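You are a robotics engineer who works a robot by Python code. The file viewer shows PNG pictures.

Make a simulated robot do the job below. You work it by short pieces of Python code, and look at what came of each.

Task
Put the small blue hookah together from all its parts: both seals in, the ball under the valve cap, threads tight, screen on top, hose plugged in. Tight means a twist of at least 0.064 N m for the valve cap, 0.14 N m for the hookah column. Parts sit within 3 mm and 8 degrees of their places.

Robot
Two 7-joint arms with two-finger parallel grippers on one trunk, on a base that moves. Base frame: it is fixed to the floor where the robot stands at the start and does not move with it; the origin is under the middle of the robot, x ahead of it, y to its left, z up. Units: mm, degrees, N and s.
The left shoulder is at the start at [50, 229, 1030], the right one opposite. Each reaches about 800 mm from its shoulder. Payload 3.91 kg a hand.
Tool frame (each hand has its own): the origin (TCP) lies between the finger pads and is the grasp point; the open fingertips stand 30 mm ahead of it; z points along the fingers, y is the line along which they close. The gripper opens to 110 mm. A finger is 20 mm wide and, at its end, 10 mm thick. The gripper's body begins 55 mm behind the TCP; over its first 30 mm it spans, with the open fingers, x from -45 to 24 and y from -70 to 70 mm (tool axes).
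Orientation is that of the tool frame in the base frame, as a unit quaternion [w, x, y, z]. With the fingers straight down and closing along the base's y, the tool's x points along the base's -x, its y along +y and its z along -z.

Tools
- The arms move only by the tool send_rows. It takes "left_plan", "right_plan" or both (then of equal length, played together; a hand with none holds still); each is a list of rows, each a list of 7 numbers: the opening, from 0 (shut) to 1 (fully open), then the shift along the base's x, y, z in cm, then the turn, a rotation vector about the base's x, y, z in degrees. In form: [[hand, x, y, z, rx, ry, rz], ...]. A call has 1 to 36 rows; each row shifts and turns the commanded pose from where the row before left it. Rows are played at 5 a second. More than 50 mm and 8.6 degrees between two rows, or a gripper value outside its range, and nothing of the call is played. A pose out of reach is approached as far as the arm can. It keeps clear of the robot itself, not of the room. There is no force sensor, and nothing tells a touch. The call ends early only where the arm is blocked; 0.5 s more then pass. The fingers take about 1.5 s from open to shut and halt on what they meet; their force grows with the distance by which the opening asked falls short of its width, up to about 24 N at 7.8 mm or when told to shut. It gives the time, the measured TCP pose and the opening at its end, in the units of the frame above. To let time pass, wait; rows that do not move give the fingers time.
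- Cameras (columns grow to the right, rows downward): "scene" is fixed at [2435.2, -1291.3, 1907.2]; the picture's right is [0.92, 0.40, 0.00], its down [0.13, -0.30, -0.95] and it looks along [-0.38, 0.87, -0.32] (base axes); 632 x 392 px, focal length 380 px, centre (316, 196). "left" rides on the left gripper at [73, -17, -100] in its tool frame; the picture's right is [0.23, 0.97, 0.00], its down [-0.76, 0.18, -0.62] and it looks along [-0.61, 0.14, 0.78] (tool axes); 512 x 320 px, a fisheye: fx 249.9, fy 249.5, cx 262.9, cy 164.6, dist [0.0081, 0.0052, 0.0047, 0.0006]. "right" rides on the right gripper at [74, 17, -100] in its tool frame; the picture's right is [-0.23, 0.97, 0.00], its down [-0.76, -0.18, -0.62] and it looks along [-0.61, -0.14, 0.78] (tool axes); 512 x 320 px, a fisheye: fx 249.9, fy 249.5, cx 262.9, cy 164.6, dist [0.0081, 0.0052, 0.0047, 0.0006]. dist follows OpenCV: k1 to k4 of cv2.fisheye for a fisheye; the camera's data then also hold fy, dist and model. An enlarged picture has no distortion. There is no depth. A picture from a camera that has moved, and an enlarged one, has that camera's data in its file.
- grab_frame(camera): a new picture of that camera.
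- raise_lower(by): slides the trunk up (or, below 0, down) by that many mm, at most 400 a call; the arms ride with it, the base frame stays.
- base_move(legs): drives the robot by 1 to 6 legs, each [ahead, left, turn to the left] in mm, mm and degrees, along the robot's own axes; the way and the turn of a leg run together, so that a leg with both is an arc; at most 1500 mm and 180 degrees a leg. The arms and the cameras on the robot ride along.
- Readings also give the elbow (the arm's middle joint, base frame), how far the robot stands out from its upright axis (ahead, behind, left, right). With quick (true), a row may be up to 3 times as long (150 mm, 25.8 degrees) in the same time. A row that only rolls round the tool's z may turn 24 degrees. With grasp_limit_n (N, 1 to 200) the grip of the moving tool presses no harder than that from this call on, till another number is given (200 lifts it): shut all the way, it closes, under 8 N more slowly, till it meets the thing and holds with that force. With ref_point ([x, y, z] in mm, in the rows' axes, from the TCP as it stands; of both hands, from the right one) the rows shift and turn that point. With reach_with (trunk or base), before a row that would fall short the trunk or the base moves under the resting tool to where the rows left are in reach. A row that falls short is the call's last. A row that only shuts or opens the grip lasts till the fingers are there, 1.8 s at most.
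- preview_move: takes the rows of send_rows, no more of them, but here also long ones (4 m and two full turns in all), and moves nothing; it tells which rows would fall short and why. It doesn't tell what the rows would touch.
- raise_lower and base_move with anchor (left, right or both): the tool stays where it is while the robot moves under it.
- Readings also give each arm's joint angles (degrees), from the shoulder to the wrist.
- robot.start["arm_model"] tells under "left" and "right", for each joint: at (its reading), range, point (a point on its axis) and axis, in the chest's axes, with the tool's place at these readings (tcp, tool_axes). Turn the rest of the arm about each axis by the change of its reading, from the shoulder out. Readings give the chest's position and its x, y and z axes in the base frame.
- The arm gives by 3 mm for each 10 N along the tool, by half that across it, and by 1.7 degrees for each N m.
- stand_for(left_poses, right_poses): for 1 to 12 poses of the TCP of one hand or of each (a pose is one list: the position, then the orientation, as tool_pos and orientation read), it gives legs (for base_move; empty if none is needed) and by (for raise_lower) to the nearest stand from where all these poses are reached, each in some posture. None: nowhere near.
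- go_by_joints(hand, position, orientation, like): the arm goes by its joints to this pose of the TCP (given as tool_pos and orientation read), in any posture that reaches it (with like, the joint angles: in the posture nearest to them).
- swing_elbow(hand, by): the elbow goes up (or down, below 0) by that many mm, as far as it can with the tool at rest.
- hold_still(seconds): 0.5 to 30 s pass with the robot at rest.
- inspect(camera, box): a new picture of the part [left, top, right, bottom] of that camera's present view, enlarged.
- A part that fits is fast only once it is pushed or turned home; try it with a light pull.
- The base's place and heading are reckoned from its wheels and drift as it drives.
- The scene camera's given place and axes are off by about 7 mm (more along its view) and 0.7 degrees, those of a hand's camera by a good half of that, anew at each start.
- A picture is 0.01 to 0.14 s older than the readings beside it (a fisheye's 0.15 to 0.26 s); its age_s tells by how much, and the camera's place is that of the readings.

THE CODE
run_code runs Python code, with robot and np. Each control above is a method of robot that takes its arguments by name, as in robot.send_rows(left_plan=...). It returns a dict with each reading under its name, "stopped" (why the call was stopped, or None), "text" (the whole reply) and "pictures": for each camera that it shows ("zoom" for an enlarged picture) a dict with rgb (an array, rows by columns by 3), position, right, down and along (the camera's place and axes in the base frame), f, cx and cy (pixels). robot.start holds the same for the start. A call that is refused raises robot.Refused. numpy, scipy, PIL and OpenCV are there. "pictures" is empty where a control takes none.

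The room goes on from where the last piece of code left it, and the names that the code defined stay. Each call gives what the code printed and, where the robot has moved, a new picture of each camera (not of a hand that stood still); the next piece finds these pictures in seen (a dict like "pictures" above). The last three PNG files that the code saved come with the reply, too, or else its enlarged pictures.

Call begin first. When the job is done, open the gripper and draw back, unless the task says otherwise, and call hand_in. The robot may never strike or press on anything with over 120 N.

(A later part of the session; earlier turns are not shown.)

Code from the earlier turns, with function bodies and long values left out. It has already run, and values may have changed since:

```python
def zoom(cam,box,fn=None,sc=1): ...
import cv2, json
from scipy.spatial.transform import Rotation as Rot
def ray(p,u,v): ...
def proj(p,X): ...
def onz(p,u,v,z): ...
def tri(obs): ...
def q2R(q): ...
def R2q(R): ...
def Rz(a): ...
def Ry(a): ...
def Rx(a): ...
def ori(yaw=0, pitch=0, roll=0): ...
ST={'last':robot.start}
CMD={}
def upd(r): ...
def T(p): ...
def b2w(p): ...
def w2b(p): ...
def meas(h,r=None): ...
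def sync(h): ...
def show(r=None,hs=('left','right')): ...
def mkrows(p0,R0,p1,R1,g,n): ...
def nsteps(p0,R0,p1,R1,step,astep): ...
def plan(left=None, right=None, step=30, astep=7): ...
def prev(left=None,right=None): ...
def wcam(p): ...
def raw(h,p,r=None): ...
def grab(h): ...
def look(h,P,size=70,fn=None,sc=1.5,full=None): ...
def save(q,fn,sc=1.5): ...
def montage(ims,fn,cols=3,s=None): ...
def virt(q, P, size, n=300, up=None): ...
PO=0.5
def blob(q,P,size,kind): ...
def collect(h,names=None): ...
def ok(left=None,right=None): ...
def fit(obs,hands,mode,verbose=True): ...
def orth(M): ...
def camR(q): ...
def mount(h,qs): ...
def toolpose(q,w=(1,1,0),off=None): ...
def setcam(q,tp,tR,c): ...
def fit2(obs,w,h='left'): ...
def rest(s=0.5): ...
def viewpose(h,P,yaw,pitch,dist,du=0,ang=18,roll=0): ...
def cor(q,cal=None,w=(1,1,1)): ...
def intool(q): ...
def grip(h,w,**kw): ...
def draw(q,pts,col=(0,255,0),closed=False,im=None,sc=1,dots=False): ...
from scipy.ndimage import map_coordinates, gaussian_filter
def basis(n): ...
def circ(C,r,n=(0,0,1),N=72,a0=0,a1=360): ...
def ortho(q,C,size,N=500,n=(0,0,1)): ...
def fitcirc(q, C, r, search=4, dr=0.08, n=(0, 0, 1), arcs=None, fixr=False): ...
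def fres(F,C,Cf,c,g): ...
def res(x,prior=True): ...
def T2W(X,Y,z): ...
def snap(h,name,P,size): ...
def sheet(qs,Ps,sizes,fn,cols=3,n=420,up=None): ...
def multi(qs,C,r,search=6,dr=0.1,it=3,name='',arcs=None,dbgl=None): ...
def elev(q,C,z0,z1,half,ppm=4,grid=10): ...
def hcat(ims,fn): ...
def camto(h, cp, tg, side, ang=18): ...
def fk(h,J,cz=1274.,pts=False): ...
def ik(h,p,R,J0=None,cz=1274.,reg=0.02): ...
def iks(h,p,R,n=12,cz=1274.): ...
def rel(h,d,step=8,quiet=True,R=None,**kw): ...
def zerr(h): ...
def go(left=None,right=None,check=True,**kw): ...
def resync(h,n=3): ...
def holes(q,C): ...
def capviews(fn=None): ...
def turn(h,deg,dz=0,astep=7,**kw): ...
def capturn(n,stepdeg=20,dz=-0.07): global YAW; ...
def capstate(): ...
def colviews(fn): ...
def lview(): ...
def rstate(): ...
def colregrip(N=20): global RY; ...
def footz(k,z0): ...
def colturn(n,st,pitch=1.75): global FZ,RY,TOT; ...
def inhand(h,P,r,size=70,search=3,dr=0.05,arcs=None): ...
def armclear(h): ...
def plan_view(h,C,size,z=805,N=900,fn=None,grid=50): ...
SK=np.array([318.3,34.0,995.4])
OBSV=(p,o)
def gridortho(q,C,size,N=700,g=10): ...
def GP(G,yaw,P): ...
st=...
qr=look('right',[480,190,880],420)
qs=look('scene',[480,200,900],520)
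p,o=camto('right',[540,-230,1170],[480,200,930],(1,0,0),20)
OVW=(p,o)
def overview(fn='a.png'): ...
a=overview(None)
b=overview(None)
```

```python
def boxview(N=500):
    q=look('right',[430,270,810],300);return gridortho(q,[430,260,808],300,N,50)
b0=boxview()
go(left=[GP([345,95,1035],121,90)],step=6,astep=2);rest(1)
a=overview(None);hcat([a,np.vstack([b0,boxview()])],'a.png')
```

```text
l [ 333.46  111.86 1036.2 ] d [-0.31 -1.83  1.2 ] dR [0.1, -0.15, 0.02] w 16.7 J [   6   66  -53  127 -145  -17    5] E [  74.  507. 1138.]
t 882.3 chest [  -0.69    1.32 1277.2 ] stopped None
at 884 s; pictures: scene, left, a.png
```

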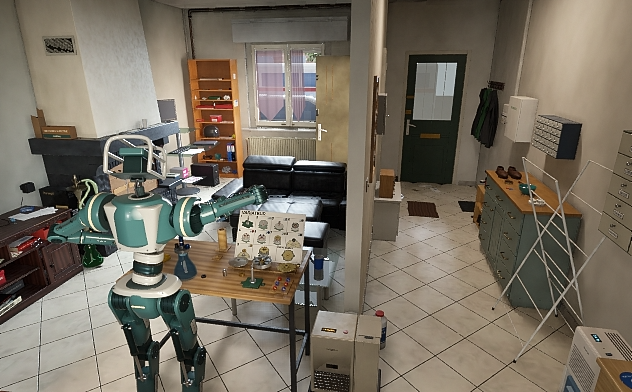

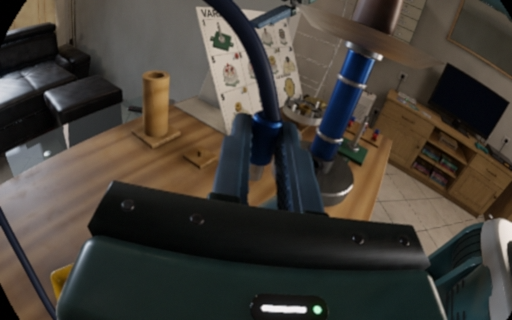

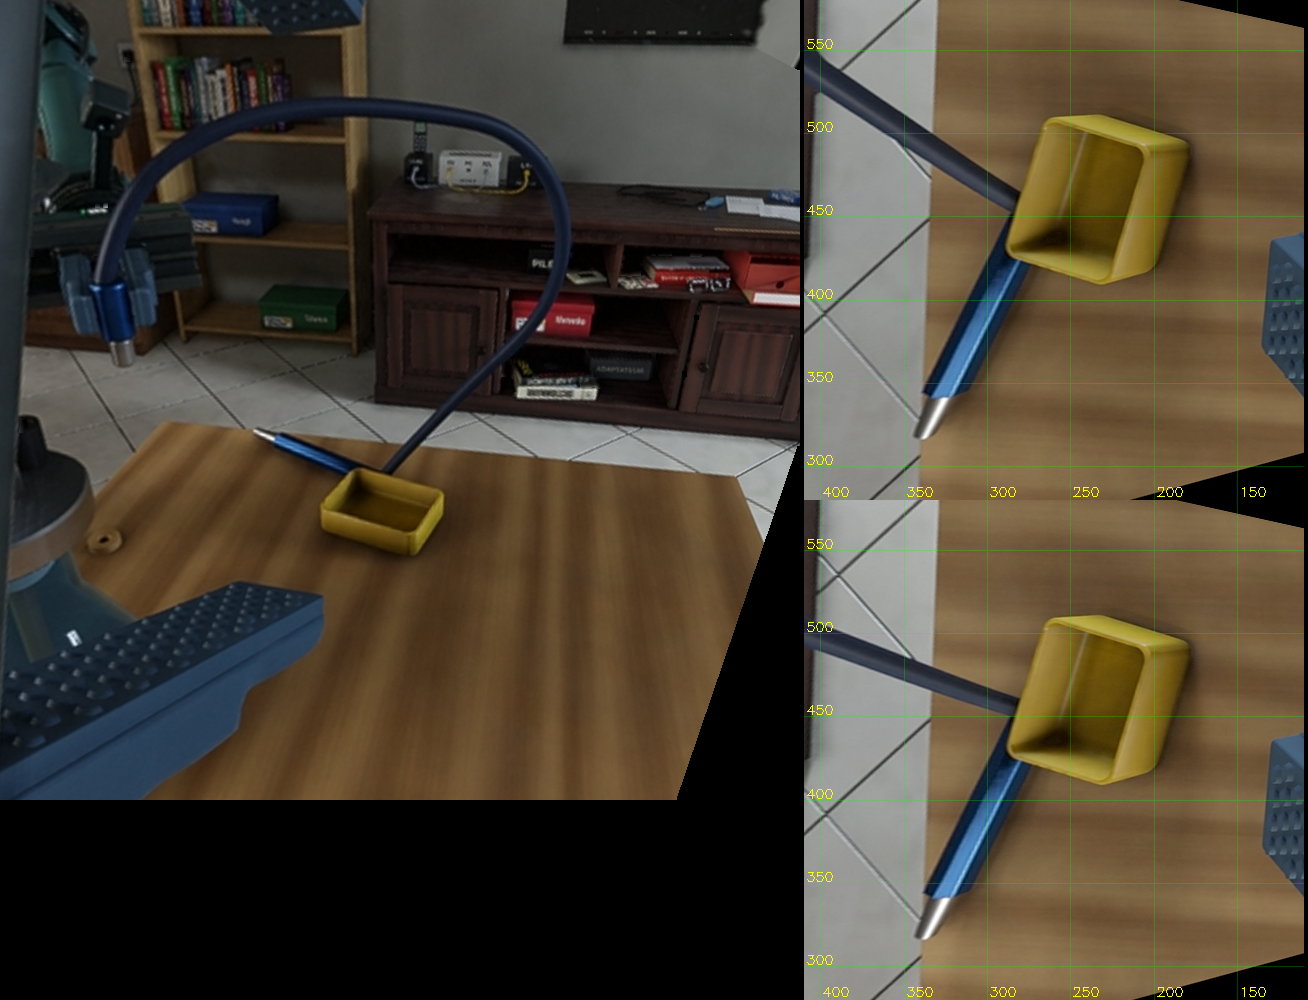

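```python
Gp=np.array([345,95,1035.])
ql=look('left',Gp+[12,8,40],150);qr=look('right',Gp+[20,10,50],190)
save(ql,'a.png',1.6);save(qr,'b.png',1.6)
```

```text
at 884 s; pictures: a.png, b.png
```

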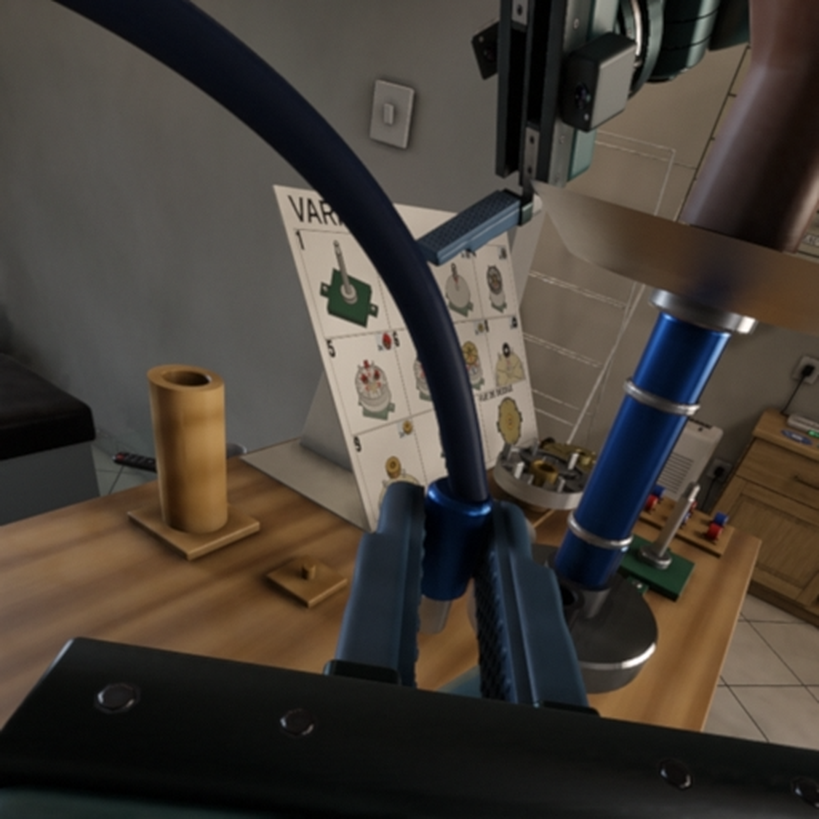

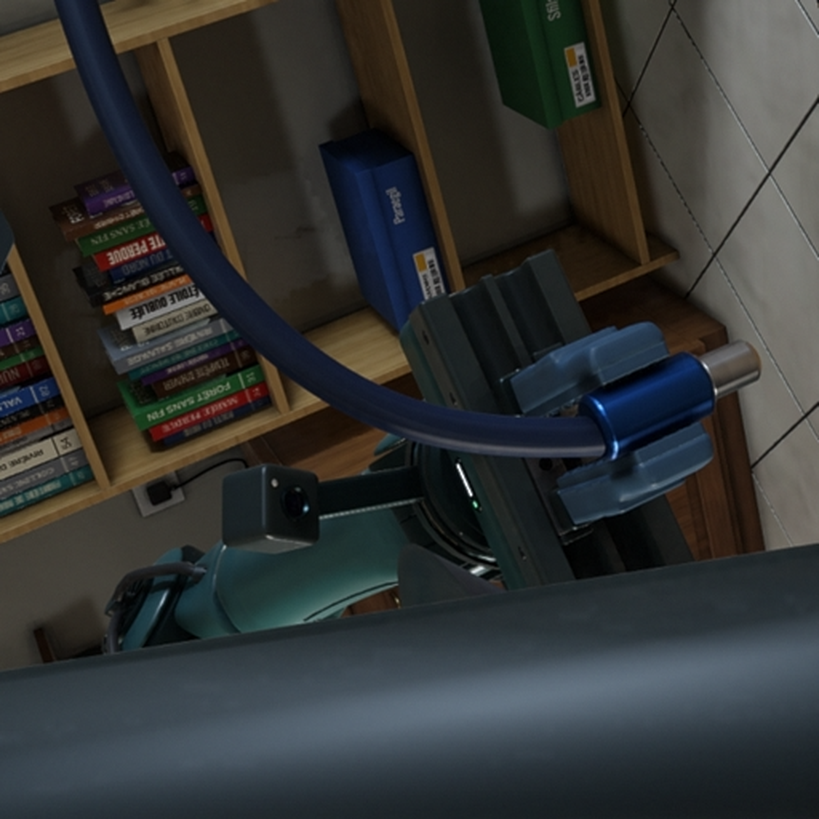

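```python
def hose_pts(q,uvs,r=4.85,sc=1.6):
    out=[];uvs=np.array(uvs,float)/sc
    for i,uv in enumerate(uvs):
        t=uvs[min(i+1,len(uvs)-1)]-uvs[max(i-1,0)];o,d=ray(q,*uv);_,d2=ray(q,*(uv+t/np.linalg.norm(t)*5))
        n=np.cross(d,d2);n/=np.linalg.norm(n);a=np.linspace(-0.07,0.07,281)
        p=proj(q,o+100*(d+np.outer(a,n)))-PO
        c=np.stack([map_coordinates(q['rgb'][...,k].astype(float),[p[:,1],p[:,0]],order=1) for k in range(3)],1)
        m=gaussian_filter((c[:,2]+3)/(c[:,0]+3),1.5)>1.12;j=140
        if not m[j]: continue
        l=j
        while l>0 and m[l]: l-=1
        h=j
        while h<280 and m[h]: h+=1
        D=r/np.sin((a[h]-a[l])/2);dd=d+n*(a[h]+a[l])/2;out.append(np.r_[o+dd/np.linalg.norm(dd)*D,D])
    return np.array(out)
uvL=[(464,450),(452,390),(435,330),(410,270),(375,215),(330,165),(275,110),(210,55),(150,15)]
HL=hose_pts(ql,uvL);print(HL.round(1))
uvR=[(560,437),(480,436),(400,415),(320,375),(250,315),(190,245),(145,175),(105,90),(85,30)]
ptsR=[ray(qr,u/1.6,v/1.6) for u,v in uvR]
# intersect with the vertical plane through the plug at several azimuths and compare with the left picture
from scipy.spatial import cKDTree
dense=np.array([np.interp(np.linspace(0,8,300),np.arange(9),np.array(uvL)[:,k]) for k in (0,1)]).T/1.6
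for az in (0,10,20,30,40,50,60):
    n=np.array([-np.sin(np.radians(az)),np.cos(np.radians(az)),0]);P=np.array([o+d*((Gp-o)@n)/(d@n) for o,d in ptsR])
    print(az,cKDTree(dense).query(proj(ql,P[:5]))[0].round(1),[(int(np.linalg.norm(p[:2]-Gp[:2])),int(p[2]-Gp[2])) for p in P])
```

```text
[[ 349.3   89.8 1057.9  148.1]
 [ 367.9   68.8 1062.9  171.7]
 [ 363.2   92.9 1083.   143.7]
 [ 340.6  141.2 1102.9   87.8]
 [ 378.6  100.4 1101.5  142.7]
 [ 385.1  107.5 1108.4  140.6]
 [ 393.7  113.7 1114.3  141.6]
 [ 404.6  119.  1119.   145.9]
 [ 460.3   88.2 1123.1  208.6]]
0 [10.5  3.   4.  14.6 21.8] [(0, 21), (9, 41), (23, 59), (41, 74), (61, 84), (81, 92), (99, 96), (119, 98), (131, 97)]
10 [10.5  2.1  0.7  7.7 12.6] [(0, 21), (8, 41), (22, 58), (38, 72), (58, 83), (78, 90), (96, 94), (116, 95), (129, 95)]
20 [10.5  1.2  2.4  0.8  2.9] [(0, 21), (8, 40), (21, 57), (37, 71), (56, 81), (77, 88), (95, 92), (116, 93), (131, 92)]
30 [10.5  0.4  5.5  6.4  8.3] [(0, 21), (8, 40), (20, 56), (37, 70), (57, 80), (78, 87), (98, 90), (121, 91), (136, 89)]
40 [10.6  0.8  8.8 14.5 21.7] [(0, 21), (8, 39), (21, 55), (38, 69), (59, 78), (82, 85), (104, 88), (130, 88), (147, 86)]
50 [10.6  1.6 12.4 24.3 38.7] [(0, 21), (8, 39), (22, 54), (41, 68), (64, 77), (89, 83), (114, 85), (144, 85), (166, 82)]
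60 [10.6  2.5 16.9 37.3 62.9] [(0, 21), (9, 39), (24, 53), (45, 66), (71, 75), (101, 80), (131, 82), (169, 81), (197, 77)]
at 884 s; pictures: none, as the robot has not moved
```

```python
go(right=[(OBSV[0]+[20,-40,40],OBSV[1]),OBSV],astep=7)
go(left=[GP([326,62,1033.5],117,90)],step=5,astep=2);rest(1)
def plugviews(fn='a.png',half=40,z0=965,z1=1060,ppm=7):
    f=grab('left');Gn=f['TP']+f['TR'][:,2]*21.8
    qr=look('right',(SK+Gn)/2,110);ql=look('left',Gn-[0,0,25],75)
    im=draw(ql,circ(SK,10),closed=True)
    hcat([elev(qr,SK,z0,z1,half,ppm),cv2.resize(im,None,fx=1.3,fy=1.3)],fn);print('G',Gn,zerr('left'),ST['last']['left_grip_width']);return ql,qr,Gn
ql,qr,Gn=plugviews()
q=look('right',[350,50,1085],170);save(virt(q,[350,50,1085],160,600),'b.png',1)
```

```text
r [ 446.83  -57.9  1045.  ] d [-0.75  0.99  1.28] dR [0.17, 0.13, 0.04] w 110.1 J [  84   22 -122   58    0   89   -5] E [ 344. -330. 1236.]
t 886.1 chest [  -0.67    1.41 1276.8 ] stopped None
l [ 315.66   80.01 1031.9 ] d [-0.44 -1.41 -1.6 ] dR [0.08, 0.01, 0.17] w 16.7 J [  10   63  -60  128 -144  -15    2] E [  87.  499. 1126.]
t 888.1 chest [  -0.31    0.39 1278.4 ] stopped None
G [ 325.43   61.29 1032.55] [-0.85 -1.05 -1.42] 16.7
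at 889 s; pictures: scene, right, left, a.png, b.png
```

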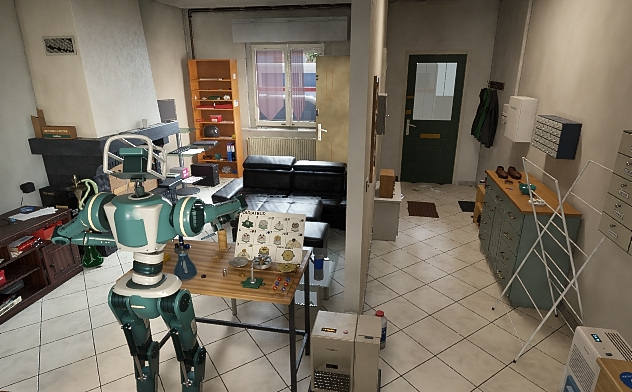

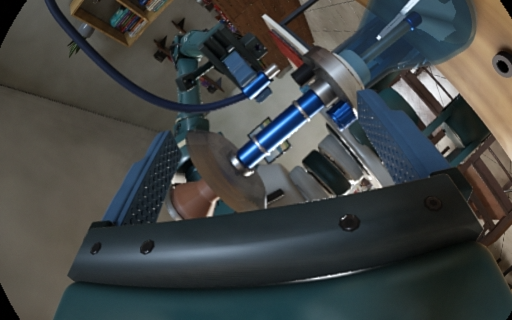

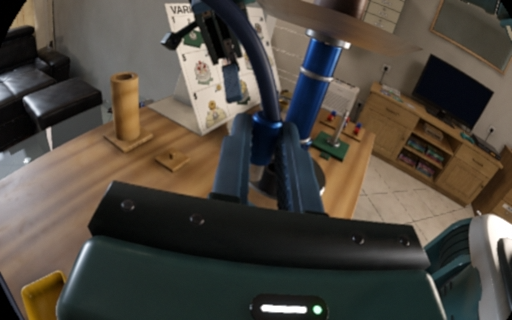

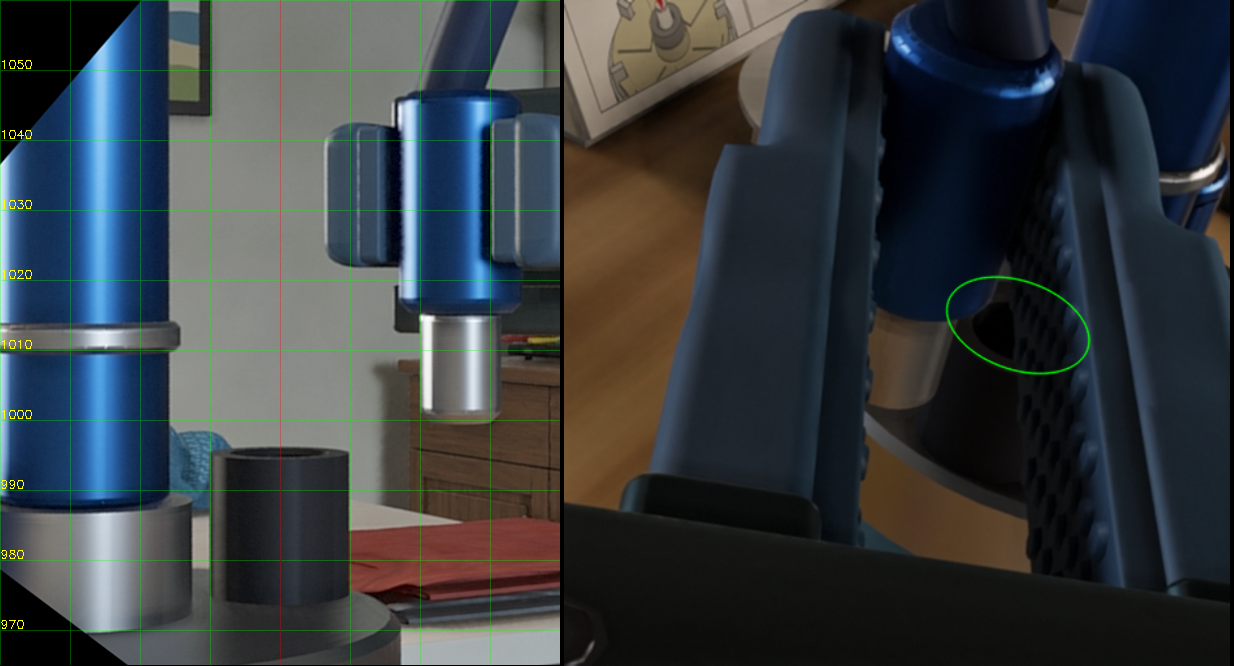

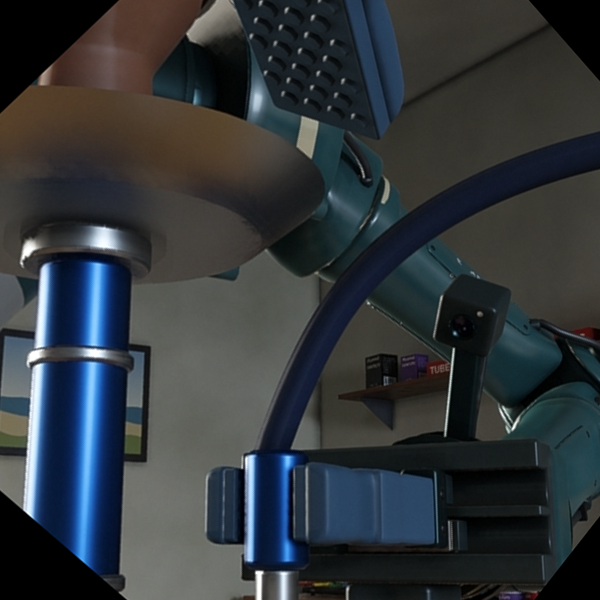

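```python
go(left=[GP([318.7,35.3,1032.3],115,90)],step=4,astep=2);rest(1)
ql,qr,Gn=plugviews(half=30,z0=972,z1=1045,ppm=9)
q=look('right',[340,40,1085],150);save(virt(q,[340,40,1085],140,500),'b.png',1)
```

```text
l [ 310.45   53.26 1031.6 ] d [ 0.96 -1.79 -0.7 ] dR [0.36, -0.37, -0.35] w 16.7 J [  14   59  -65  128 -142  -12   -2] E [ 102.  487. 1111.]
t 891.0 chest [  -0.65    0.69 1277.2 ] stopped None
G [ 319.11   35.06 1031.65] [ 0.66 -0.31 -0.97] 16.7
at 892 s; pictures: scene, left, a.png, b.png
```

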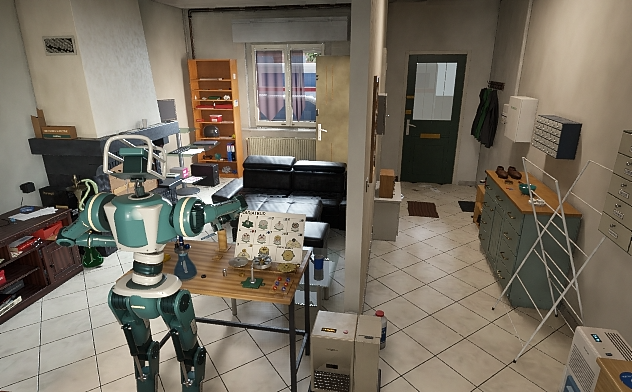

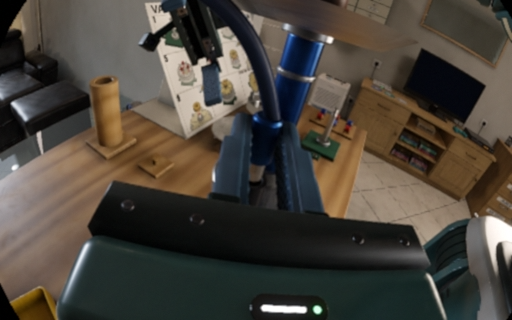

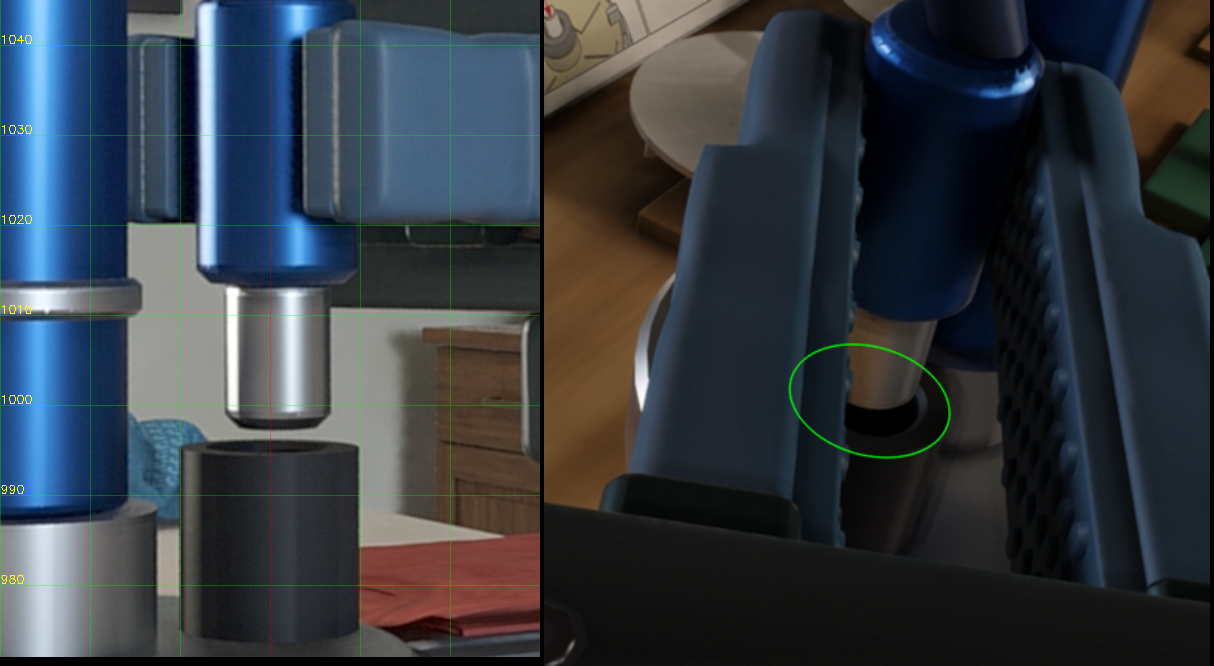

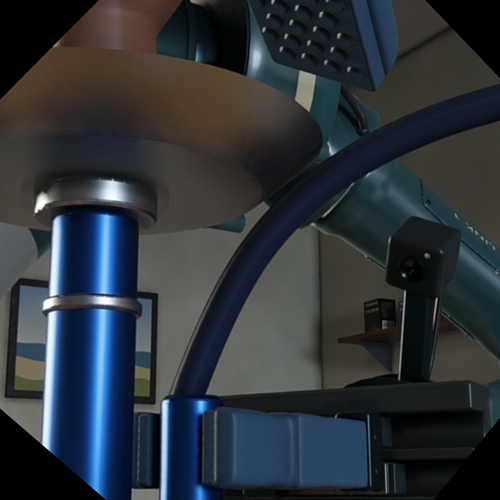

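```python
ql=look('left',SK+[0,0,5],36)
e1=elev(ql,SK,982,1016,16,16)
rel('left',[-0.9,-0.5,-1],2);rest(1)
ql=look('left',SK+[0,0,5],36);qr=look('right',SK+[0,0,5],50)
hcat([e1,elev(ql,SK,982,1016,16,16),elev(qr,SK,982,1016,16,16)],'a.png')
```

```text
at 894 s; pictures: scene, a.png
```

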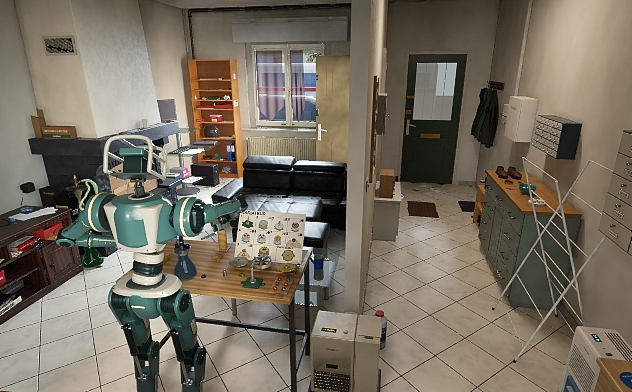

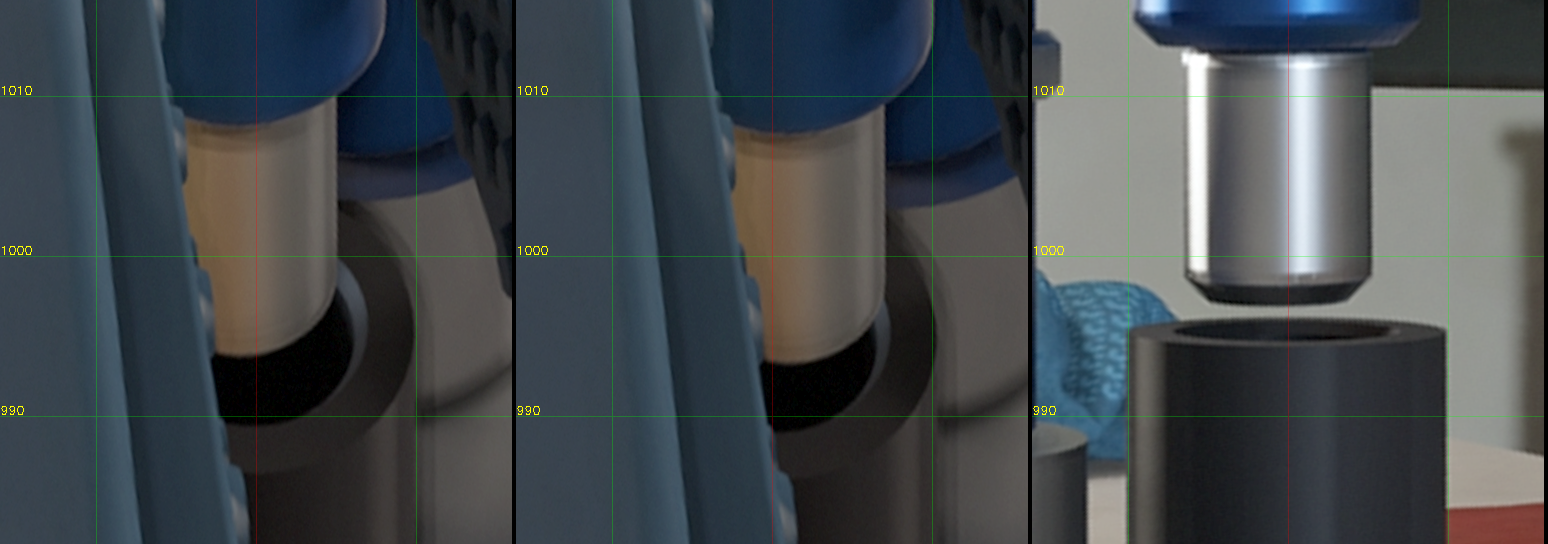

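```python
rel('left',[0.45,0.25,-1],2);ims=[]
for d in (-5,-7,-5):
    rel('left',[0,0,d],2);rest();print(CMD['left'][0],zerr('left'),ST['last']['left_grip_width']);ims.append(elev(look('right',SK+[0,0,12],80),SK,970,1035,26,8))
hcat(ims,'a.png')
```

```text
[ 309.04   54.81 1025.3 ] [-0.08 -0.4  -0.34] 16.7
[ 309.04   54.81 1018.3 ] [-0.18 -0.79  0.87] 16.7
[ 309.04   54.81 1013.3 ] [-0.9  -1.06  2.72] 16.7
at 900 s; pictures: scene, left, a.png
```

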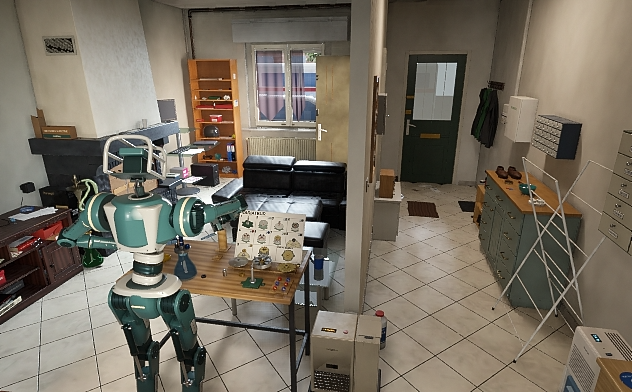

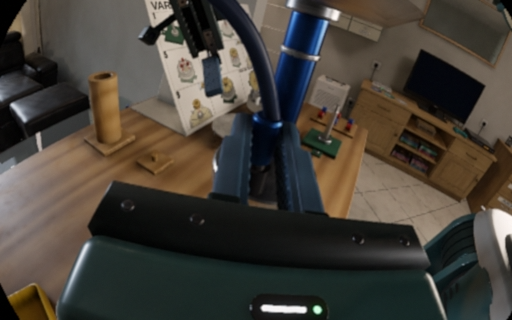

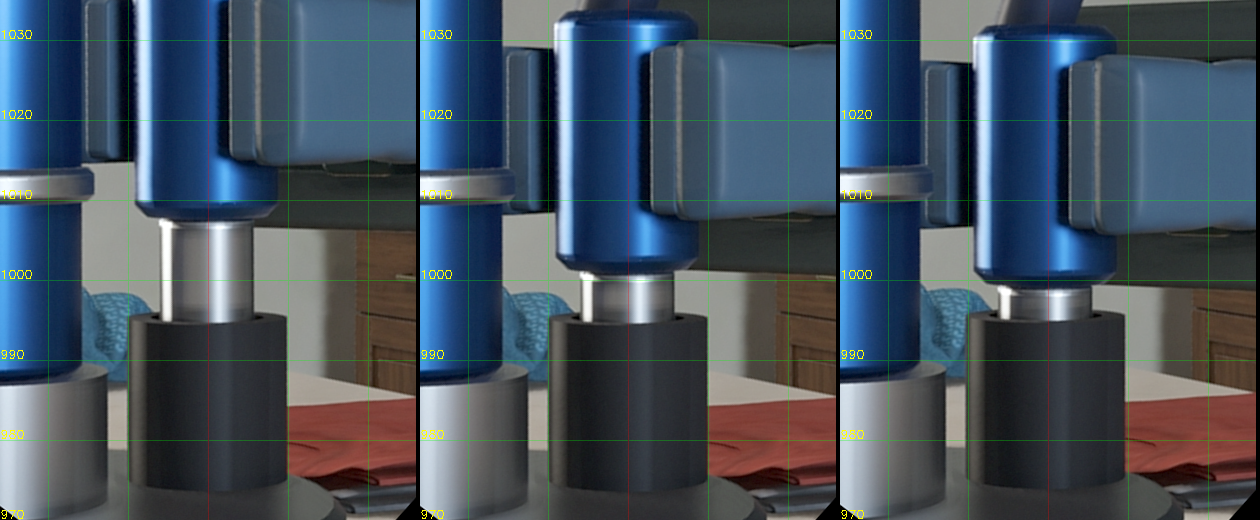

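```python
ims=[]
for d in (-1.5,-1.5):
    rel('left',[0,0,d],1);rest();print(CMD['left'][0],zerr('left'),ST['last']['left_grip_width'],Rot.from_matrix(meas('left')[1]@CMD['left'][1].T).as_rotvec(degrees=True));ims.append(elev(look('right',SK+[0,0,12],80),SK,970,1035,26,10))
hcat(ims,'a.png')
```

```text
[ 309.04   54.81 1011.8 ] [-0.88 -0.12  4.13] 16.7 [-0.58 -0.79 -0.35]
[ 309.04   54.81 1010.3 ] [-0.69 -0.18  2.48] 16.7 [-0.35 -0.6  -0.17]
at 902 s; pictures: scene, left, a.png
```

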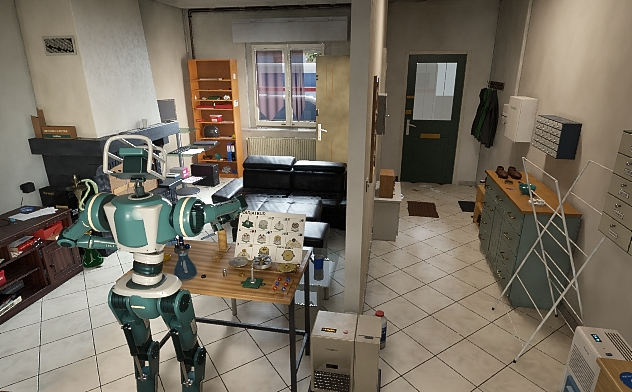

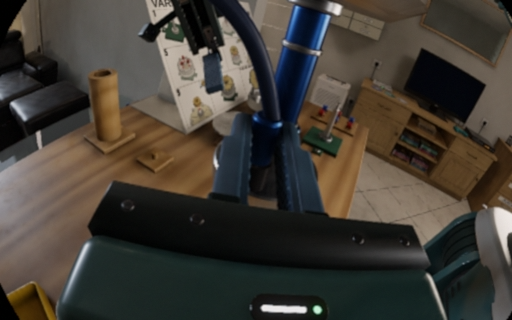

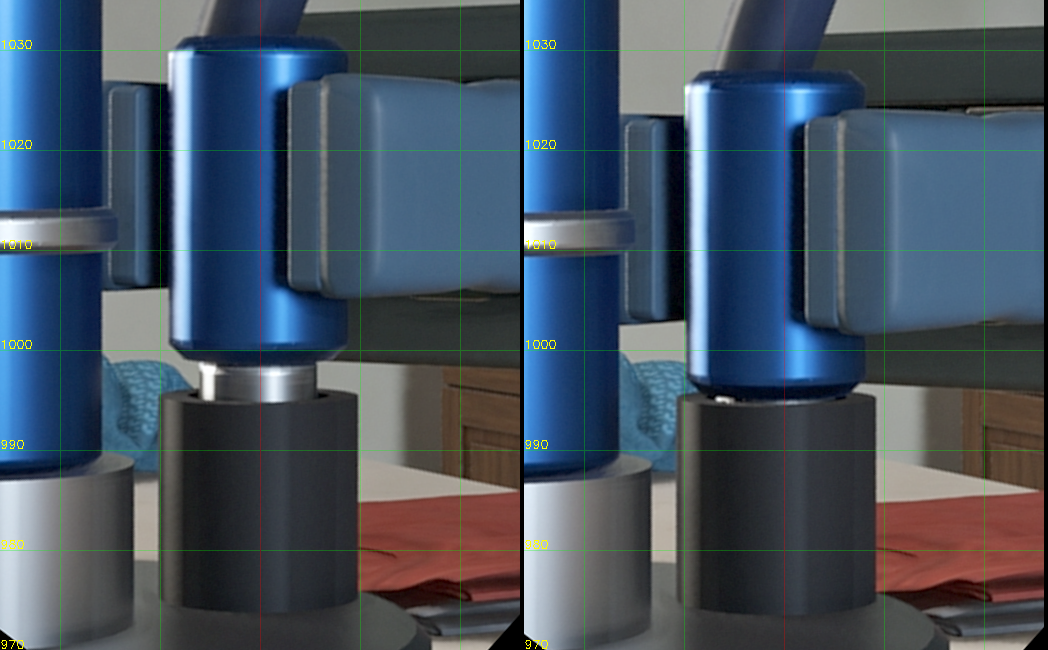

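```python
ims=[]
for d in (-1.2,4.2,1.5):
    rel('left',[0,0,d],1.5);rest();print(CMD['left'][0],zerr('left'),ST['last']['left_grip_width']);ims.append(elev(look('right',SK-[0,0,5],120),SK,940,1035,26,7))
rel('left',[0,0,-3.5],1.5);rest();rel('left',[-0.4,-0.2,1.8],1.5);rest();print(zerr('left'))
grip('left',25);rest(1.5);print(zerr('left'),ST['last']['left_grip_width']);ims.append(elev(look('right',SK-[0,0,5],120),SK,940,1035,26,7))
hcat(ims,'a.png')
```

```text
[ 309.04   54.81 1009.1 ] [-0.2  -0.4   3.31] 16.7
[ 309.04   54.81 1013.3 ] [ 0.04 -1.09 -0.98] 16.7
[ 309.04   54.81 1014.8 ] [-0.93 -0.37 -2.19] 16.7
[-0.29 -0.53 -0.6 ]
[-1.28 -0.59 -1.29] 24.5
at 910 s; pictures: scene, left, a.png
```

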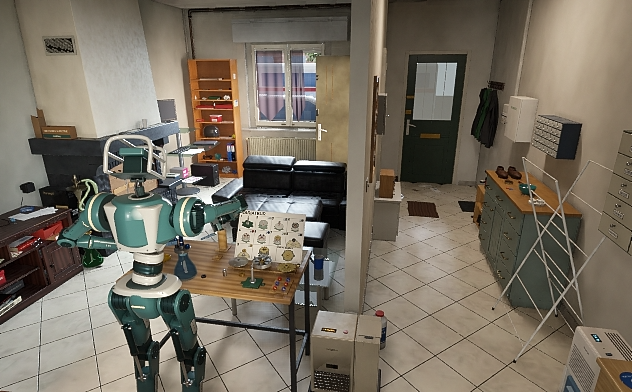

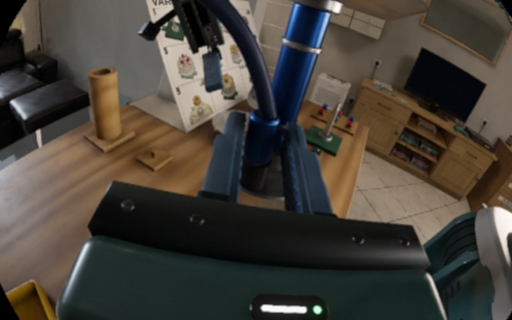

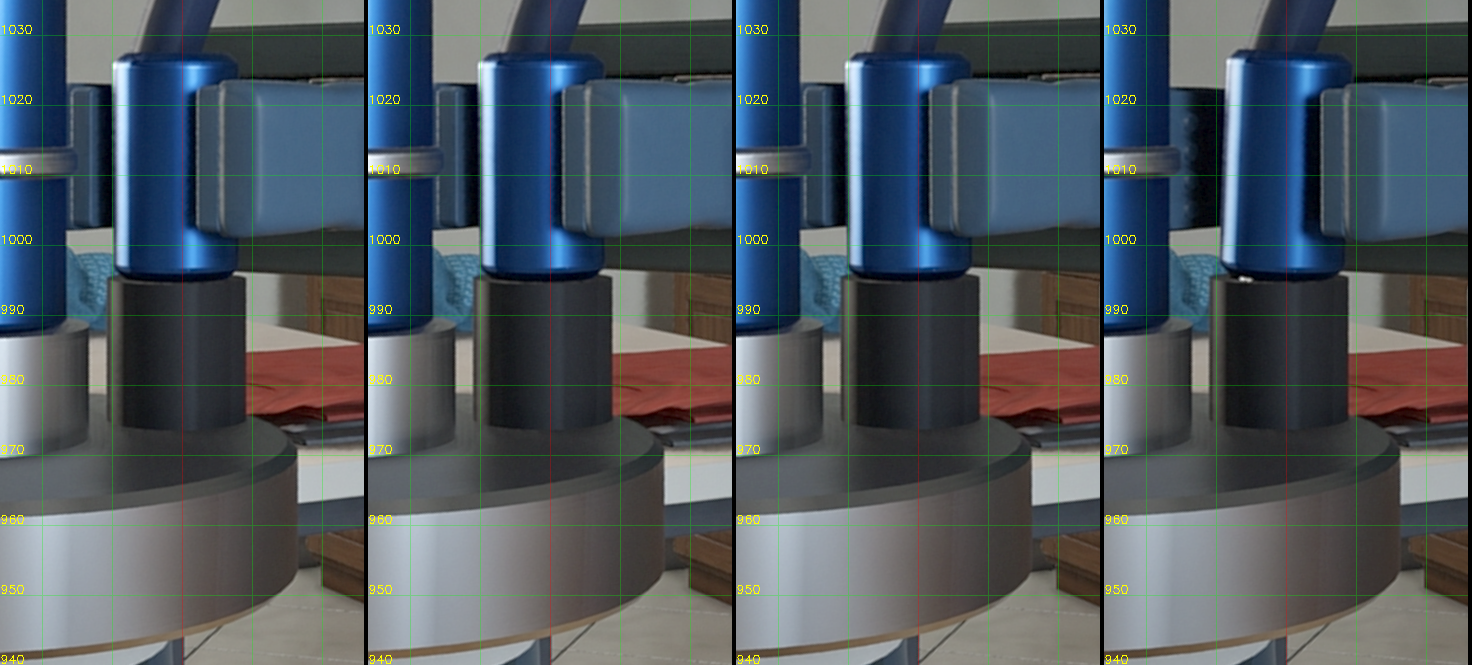

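```python
zdir=CMD['left'][1][:,2]
rel('left',-zdir*45,5);rest(1)
ims=[elev(look('right',SK+[0,0,10],90),SK,970,1040,22,9)]
ql=look('left',SK+[0,0,10],70);ims.append(elev(ql,SK,970,1040,22,9))
rest(15)
ims.append(elev(look('right',SK+[0,0,10],90),SK,970,1040,22,9));ims.append(elev(look('left',SK+[0,0,10],70),SK,970,1040,22,9))
hcat(ims,'a.png')
```

```text
at 929 s; pictures: scene, left, a.png
```

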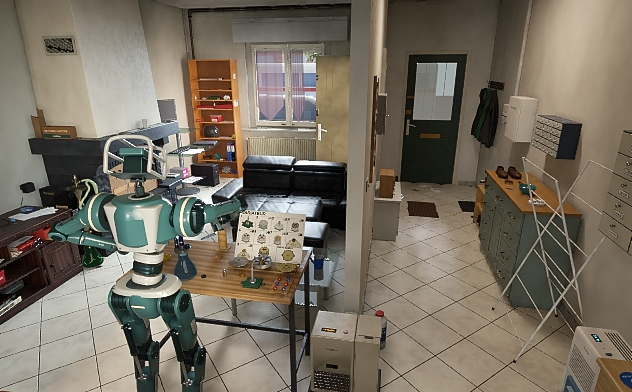

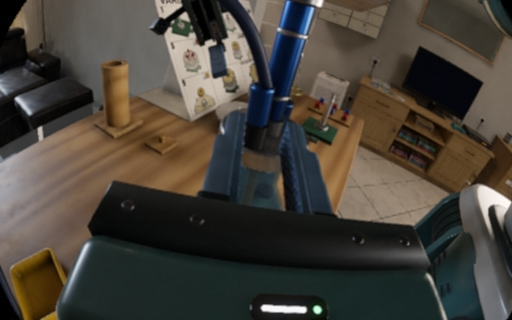

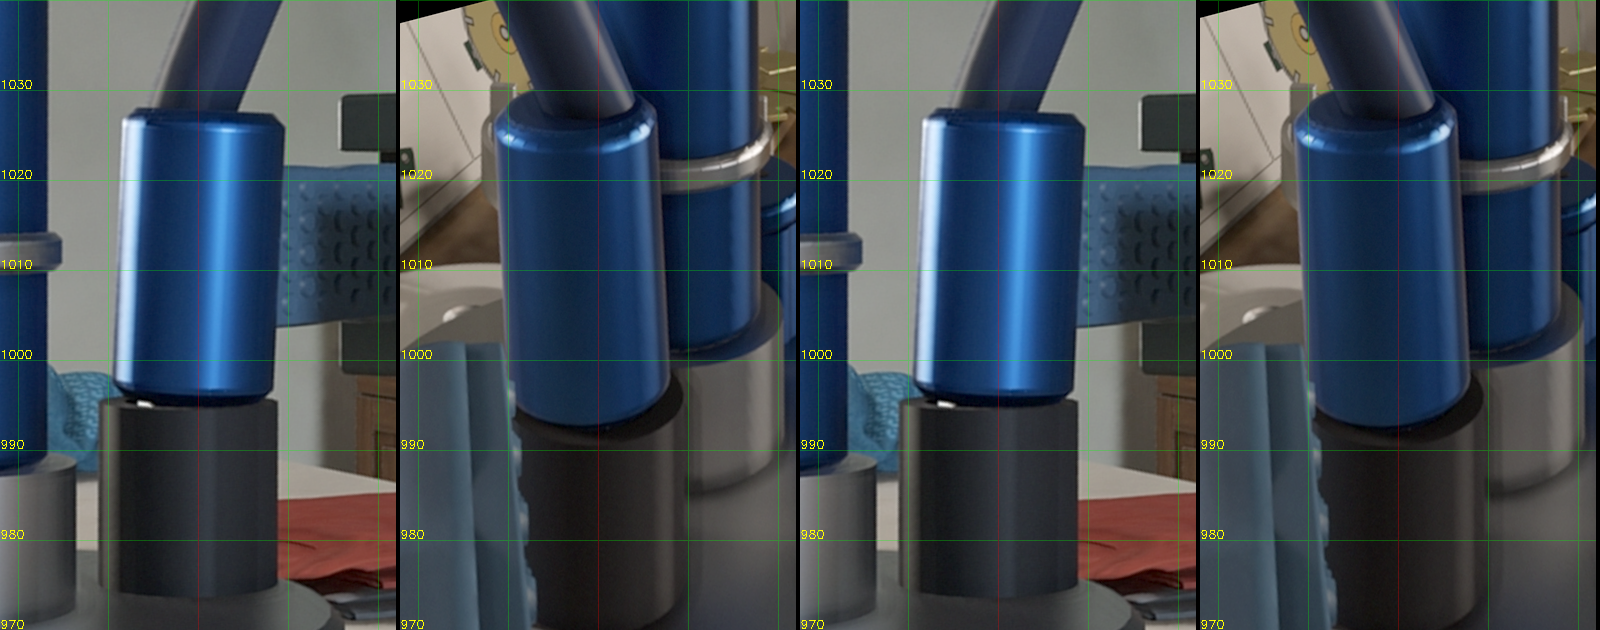

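```python
rel('left',-zdir*70+[0,0,15],10);grip('left',110);rest()
go(right=[(OBSV[0]+[20,-50,10],OBSV[1])],quiet=True)
p,o=camto('right',[345,-300,975],[319,3,975],(1,0,-0.5),15)
go(right=[([400,-190,1050],o),(p,o)],astep=7);rest()
AX=np.array([318.7,3.1])
a=elev(look('right',[319,3,975],130),AX,915,1040,55,6)
p,o=camto('right',[345,-300,1120],[319,3,1140],(0.5,0,1),12)
go(right=[(p+[20,-20,-20],o),(p,o)],astep=7);rest()
b=elev(look('right',[319,3,1145],160),AX,1085,1210,68,6)
hcat([a,b],'a.png')
go(right=[([400,-220,1140],OVW[1]),(OVW[0]+[-20,-50,10],OVW[1])],astep=7);rest()
hcat([overview(None),boxview()],'b.png')
```

```text
r [ 305.42 -191.78 1009.  ] d [-0.78 -0.35  0.92] dR [0.01, -0.25, 0.09] w 110.1 J [  70   78 -121  114   11   46  -30] E [ 124. -525. 1241.]
t 936.4 chest [  -1.19   -0.62 1276.7 ] stopped None
r [ 298.84 -192.86 1095.2 ] d [-1.23 -0.63  2.61] dR [-0.36, -0.25, 0.12] w 110.1 J [  64   79 -108  114   15   66 -115] E [ 118. -529. 1234.]
t 940.2 chest [  -1.91    1.01 1272.5 ] stopped None
r [ 474.24 -176.03 1141.6 ] d [-0.91 -0.09  0.91] dR [-0.01, 0.17, 0.07] w 110.1 J [ 87  68 -96 106 -39  40  16] E [ 187. -508. 1274.]
t 944.0 chest [  -0.51    0.44 1283.2 ] stopped None
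at 944 s; pictures: scene, right, left, a.png, b.png
```

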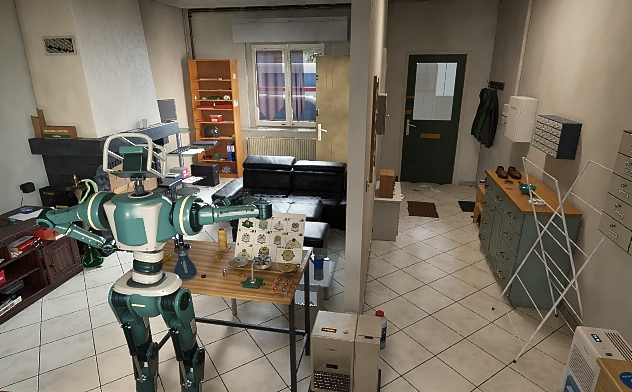

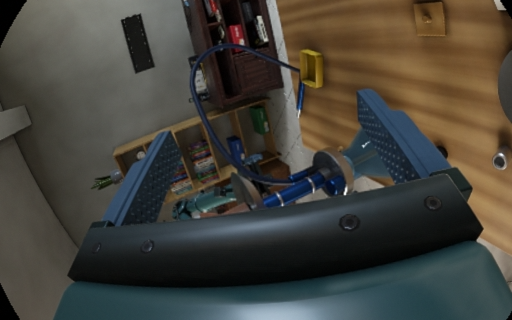

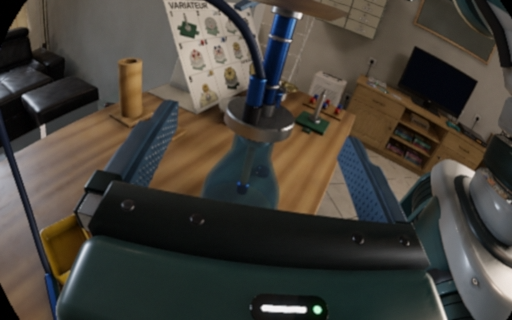

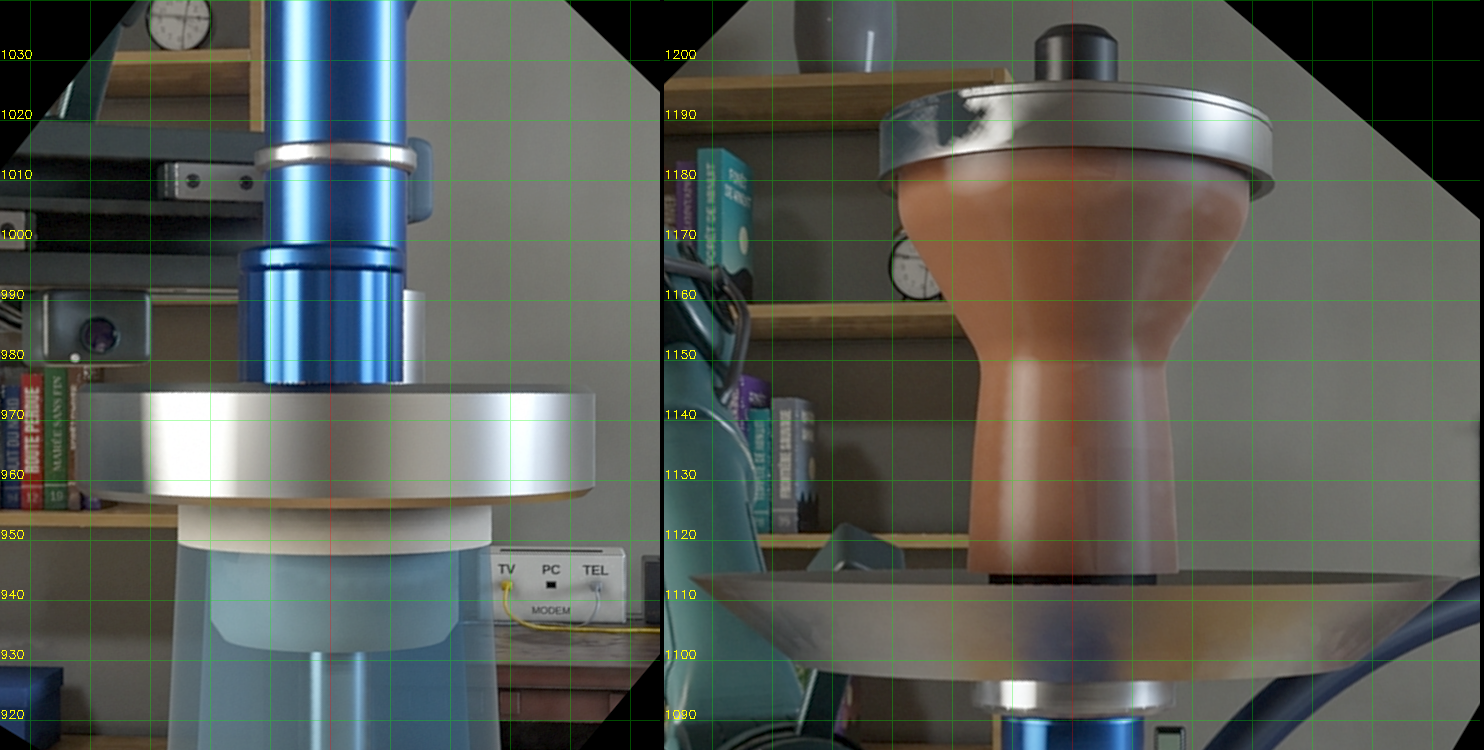

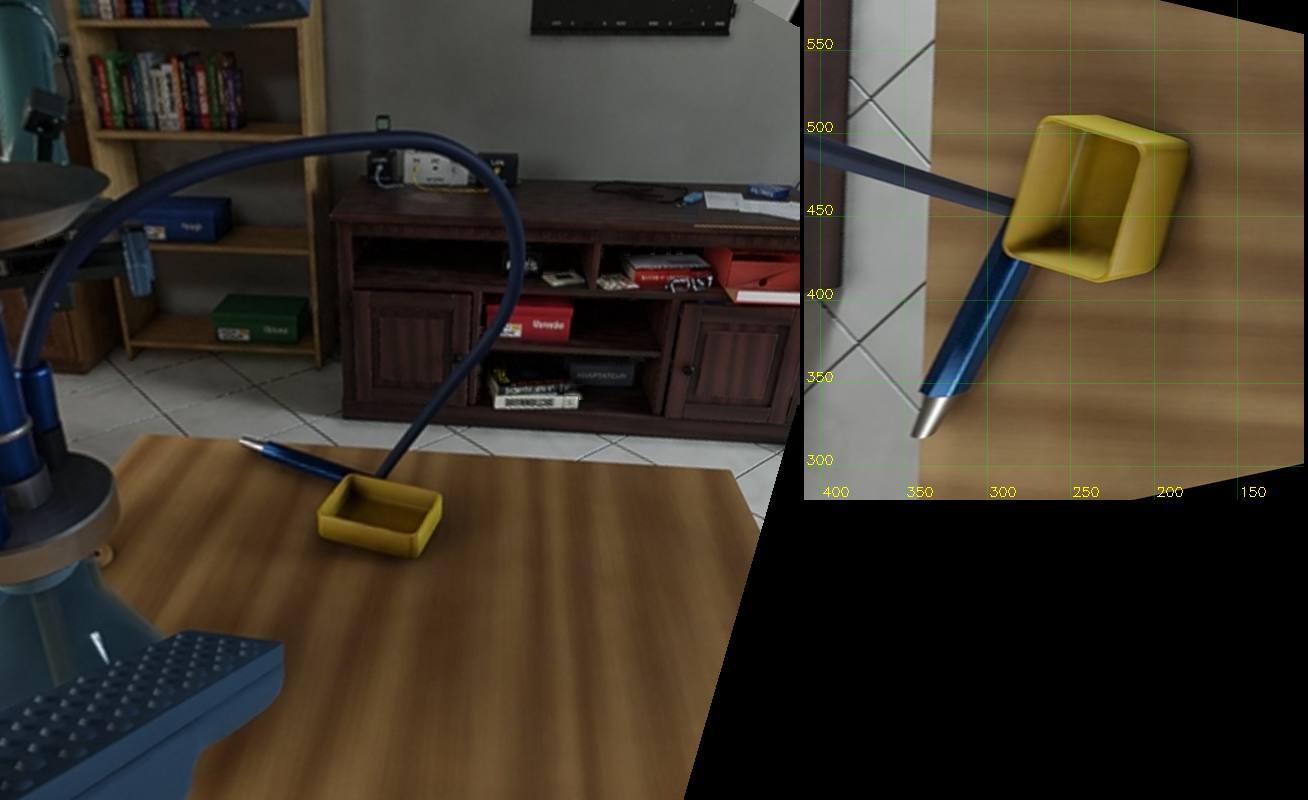

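```python
go(left=[([275,250,1060],ori(100,-80))],step=15)
p,o=camto('right',[380,-400,1130],[380,60,980],(1,0,0),18)
go(right=[(p,o)],step=20);rest(10)
q=look('right',[380,60,990],520);ql=look('left',[319,3,990],420)
hcat([virt(q,[380,60,990],480,750)['rgb'],virt(ql,[319,3,980],330,750)['rgb']],'a.png')
qs=look('scene',[450,-150,880],800,'b.png',1.8);show()
```

```text
l [ 275.08  249.93 1059.2 ] d [ 0.08 -0.07 -0.8 ] dR [-0.13, -0.16, -0.19] w 109.4 J [ -22  104  -30  121 -163  -53   31] E [  89.  534. 1334.]
t 946.6 chest [  -0.75    0.3  1277.  ] stopped None
r [ 343.65 -287.82 1112.3 ] d [-1.16 -0.79  1.9 ] dR [0.12, -0.05, 0.22] w 110.1 J [ 72 100 -96 118 -13  48 -20] E [  20. -539. 1284.]
t 949.0 chest [  -0.46    0.22 1277.  ] stopped None
l [ 275.4   249.95 1059.3 ] d [ 0.4  -0.05 -0.7 ] dR [-0.04, -0.18, -0.02] w 109.4 J [ -22  104  -30  121 -163  -54   31] E [  89.  534. 1334.]
r [ 343.74 -287.84 1112.3 ] d [-1.06 -0.82  1.9 ] dR [0.02, 0.26, 0.11] w 110.1 J [ 72 100 -96 118 -13  48 -20] E [  20. -539. 1284.]
t 959.0 chest [  -0.58    0.15 1277.  ] stopped None
at 959 s; pictures: scene, right, left, a.png, b.png
```

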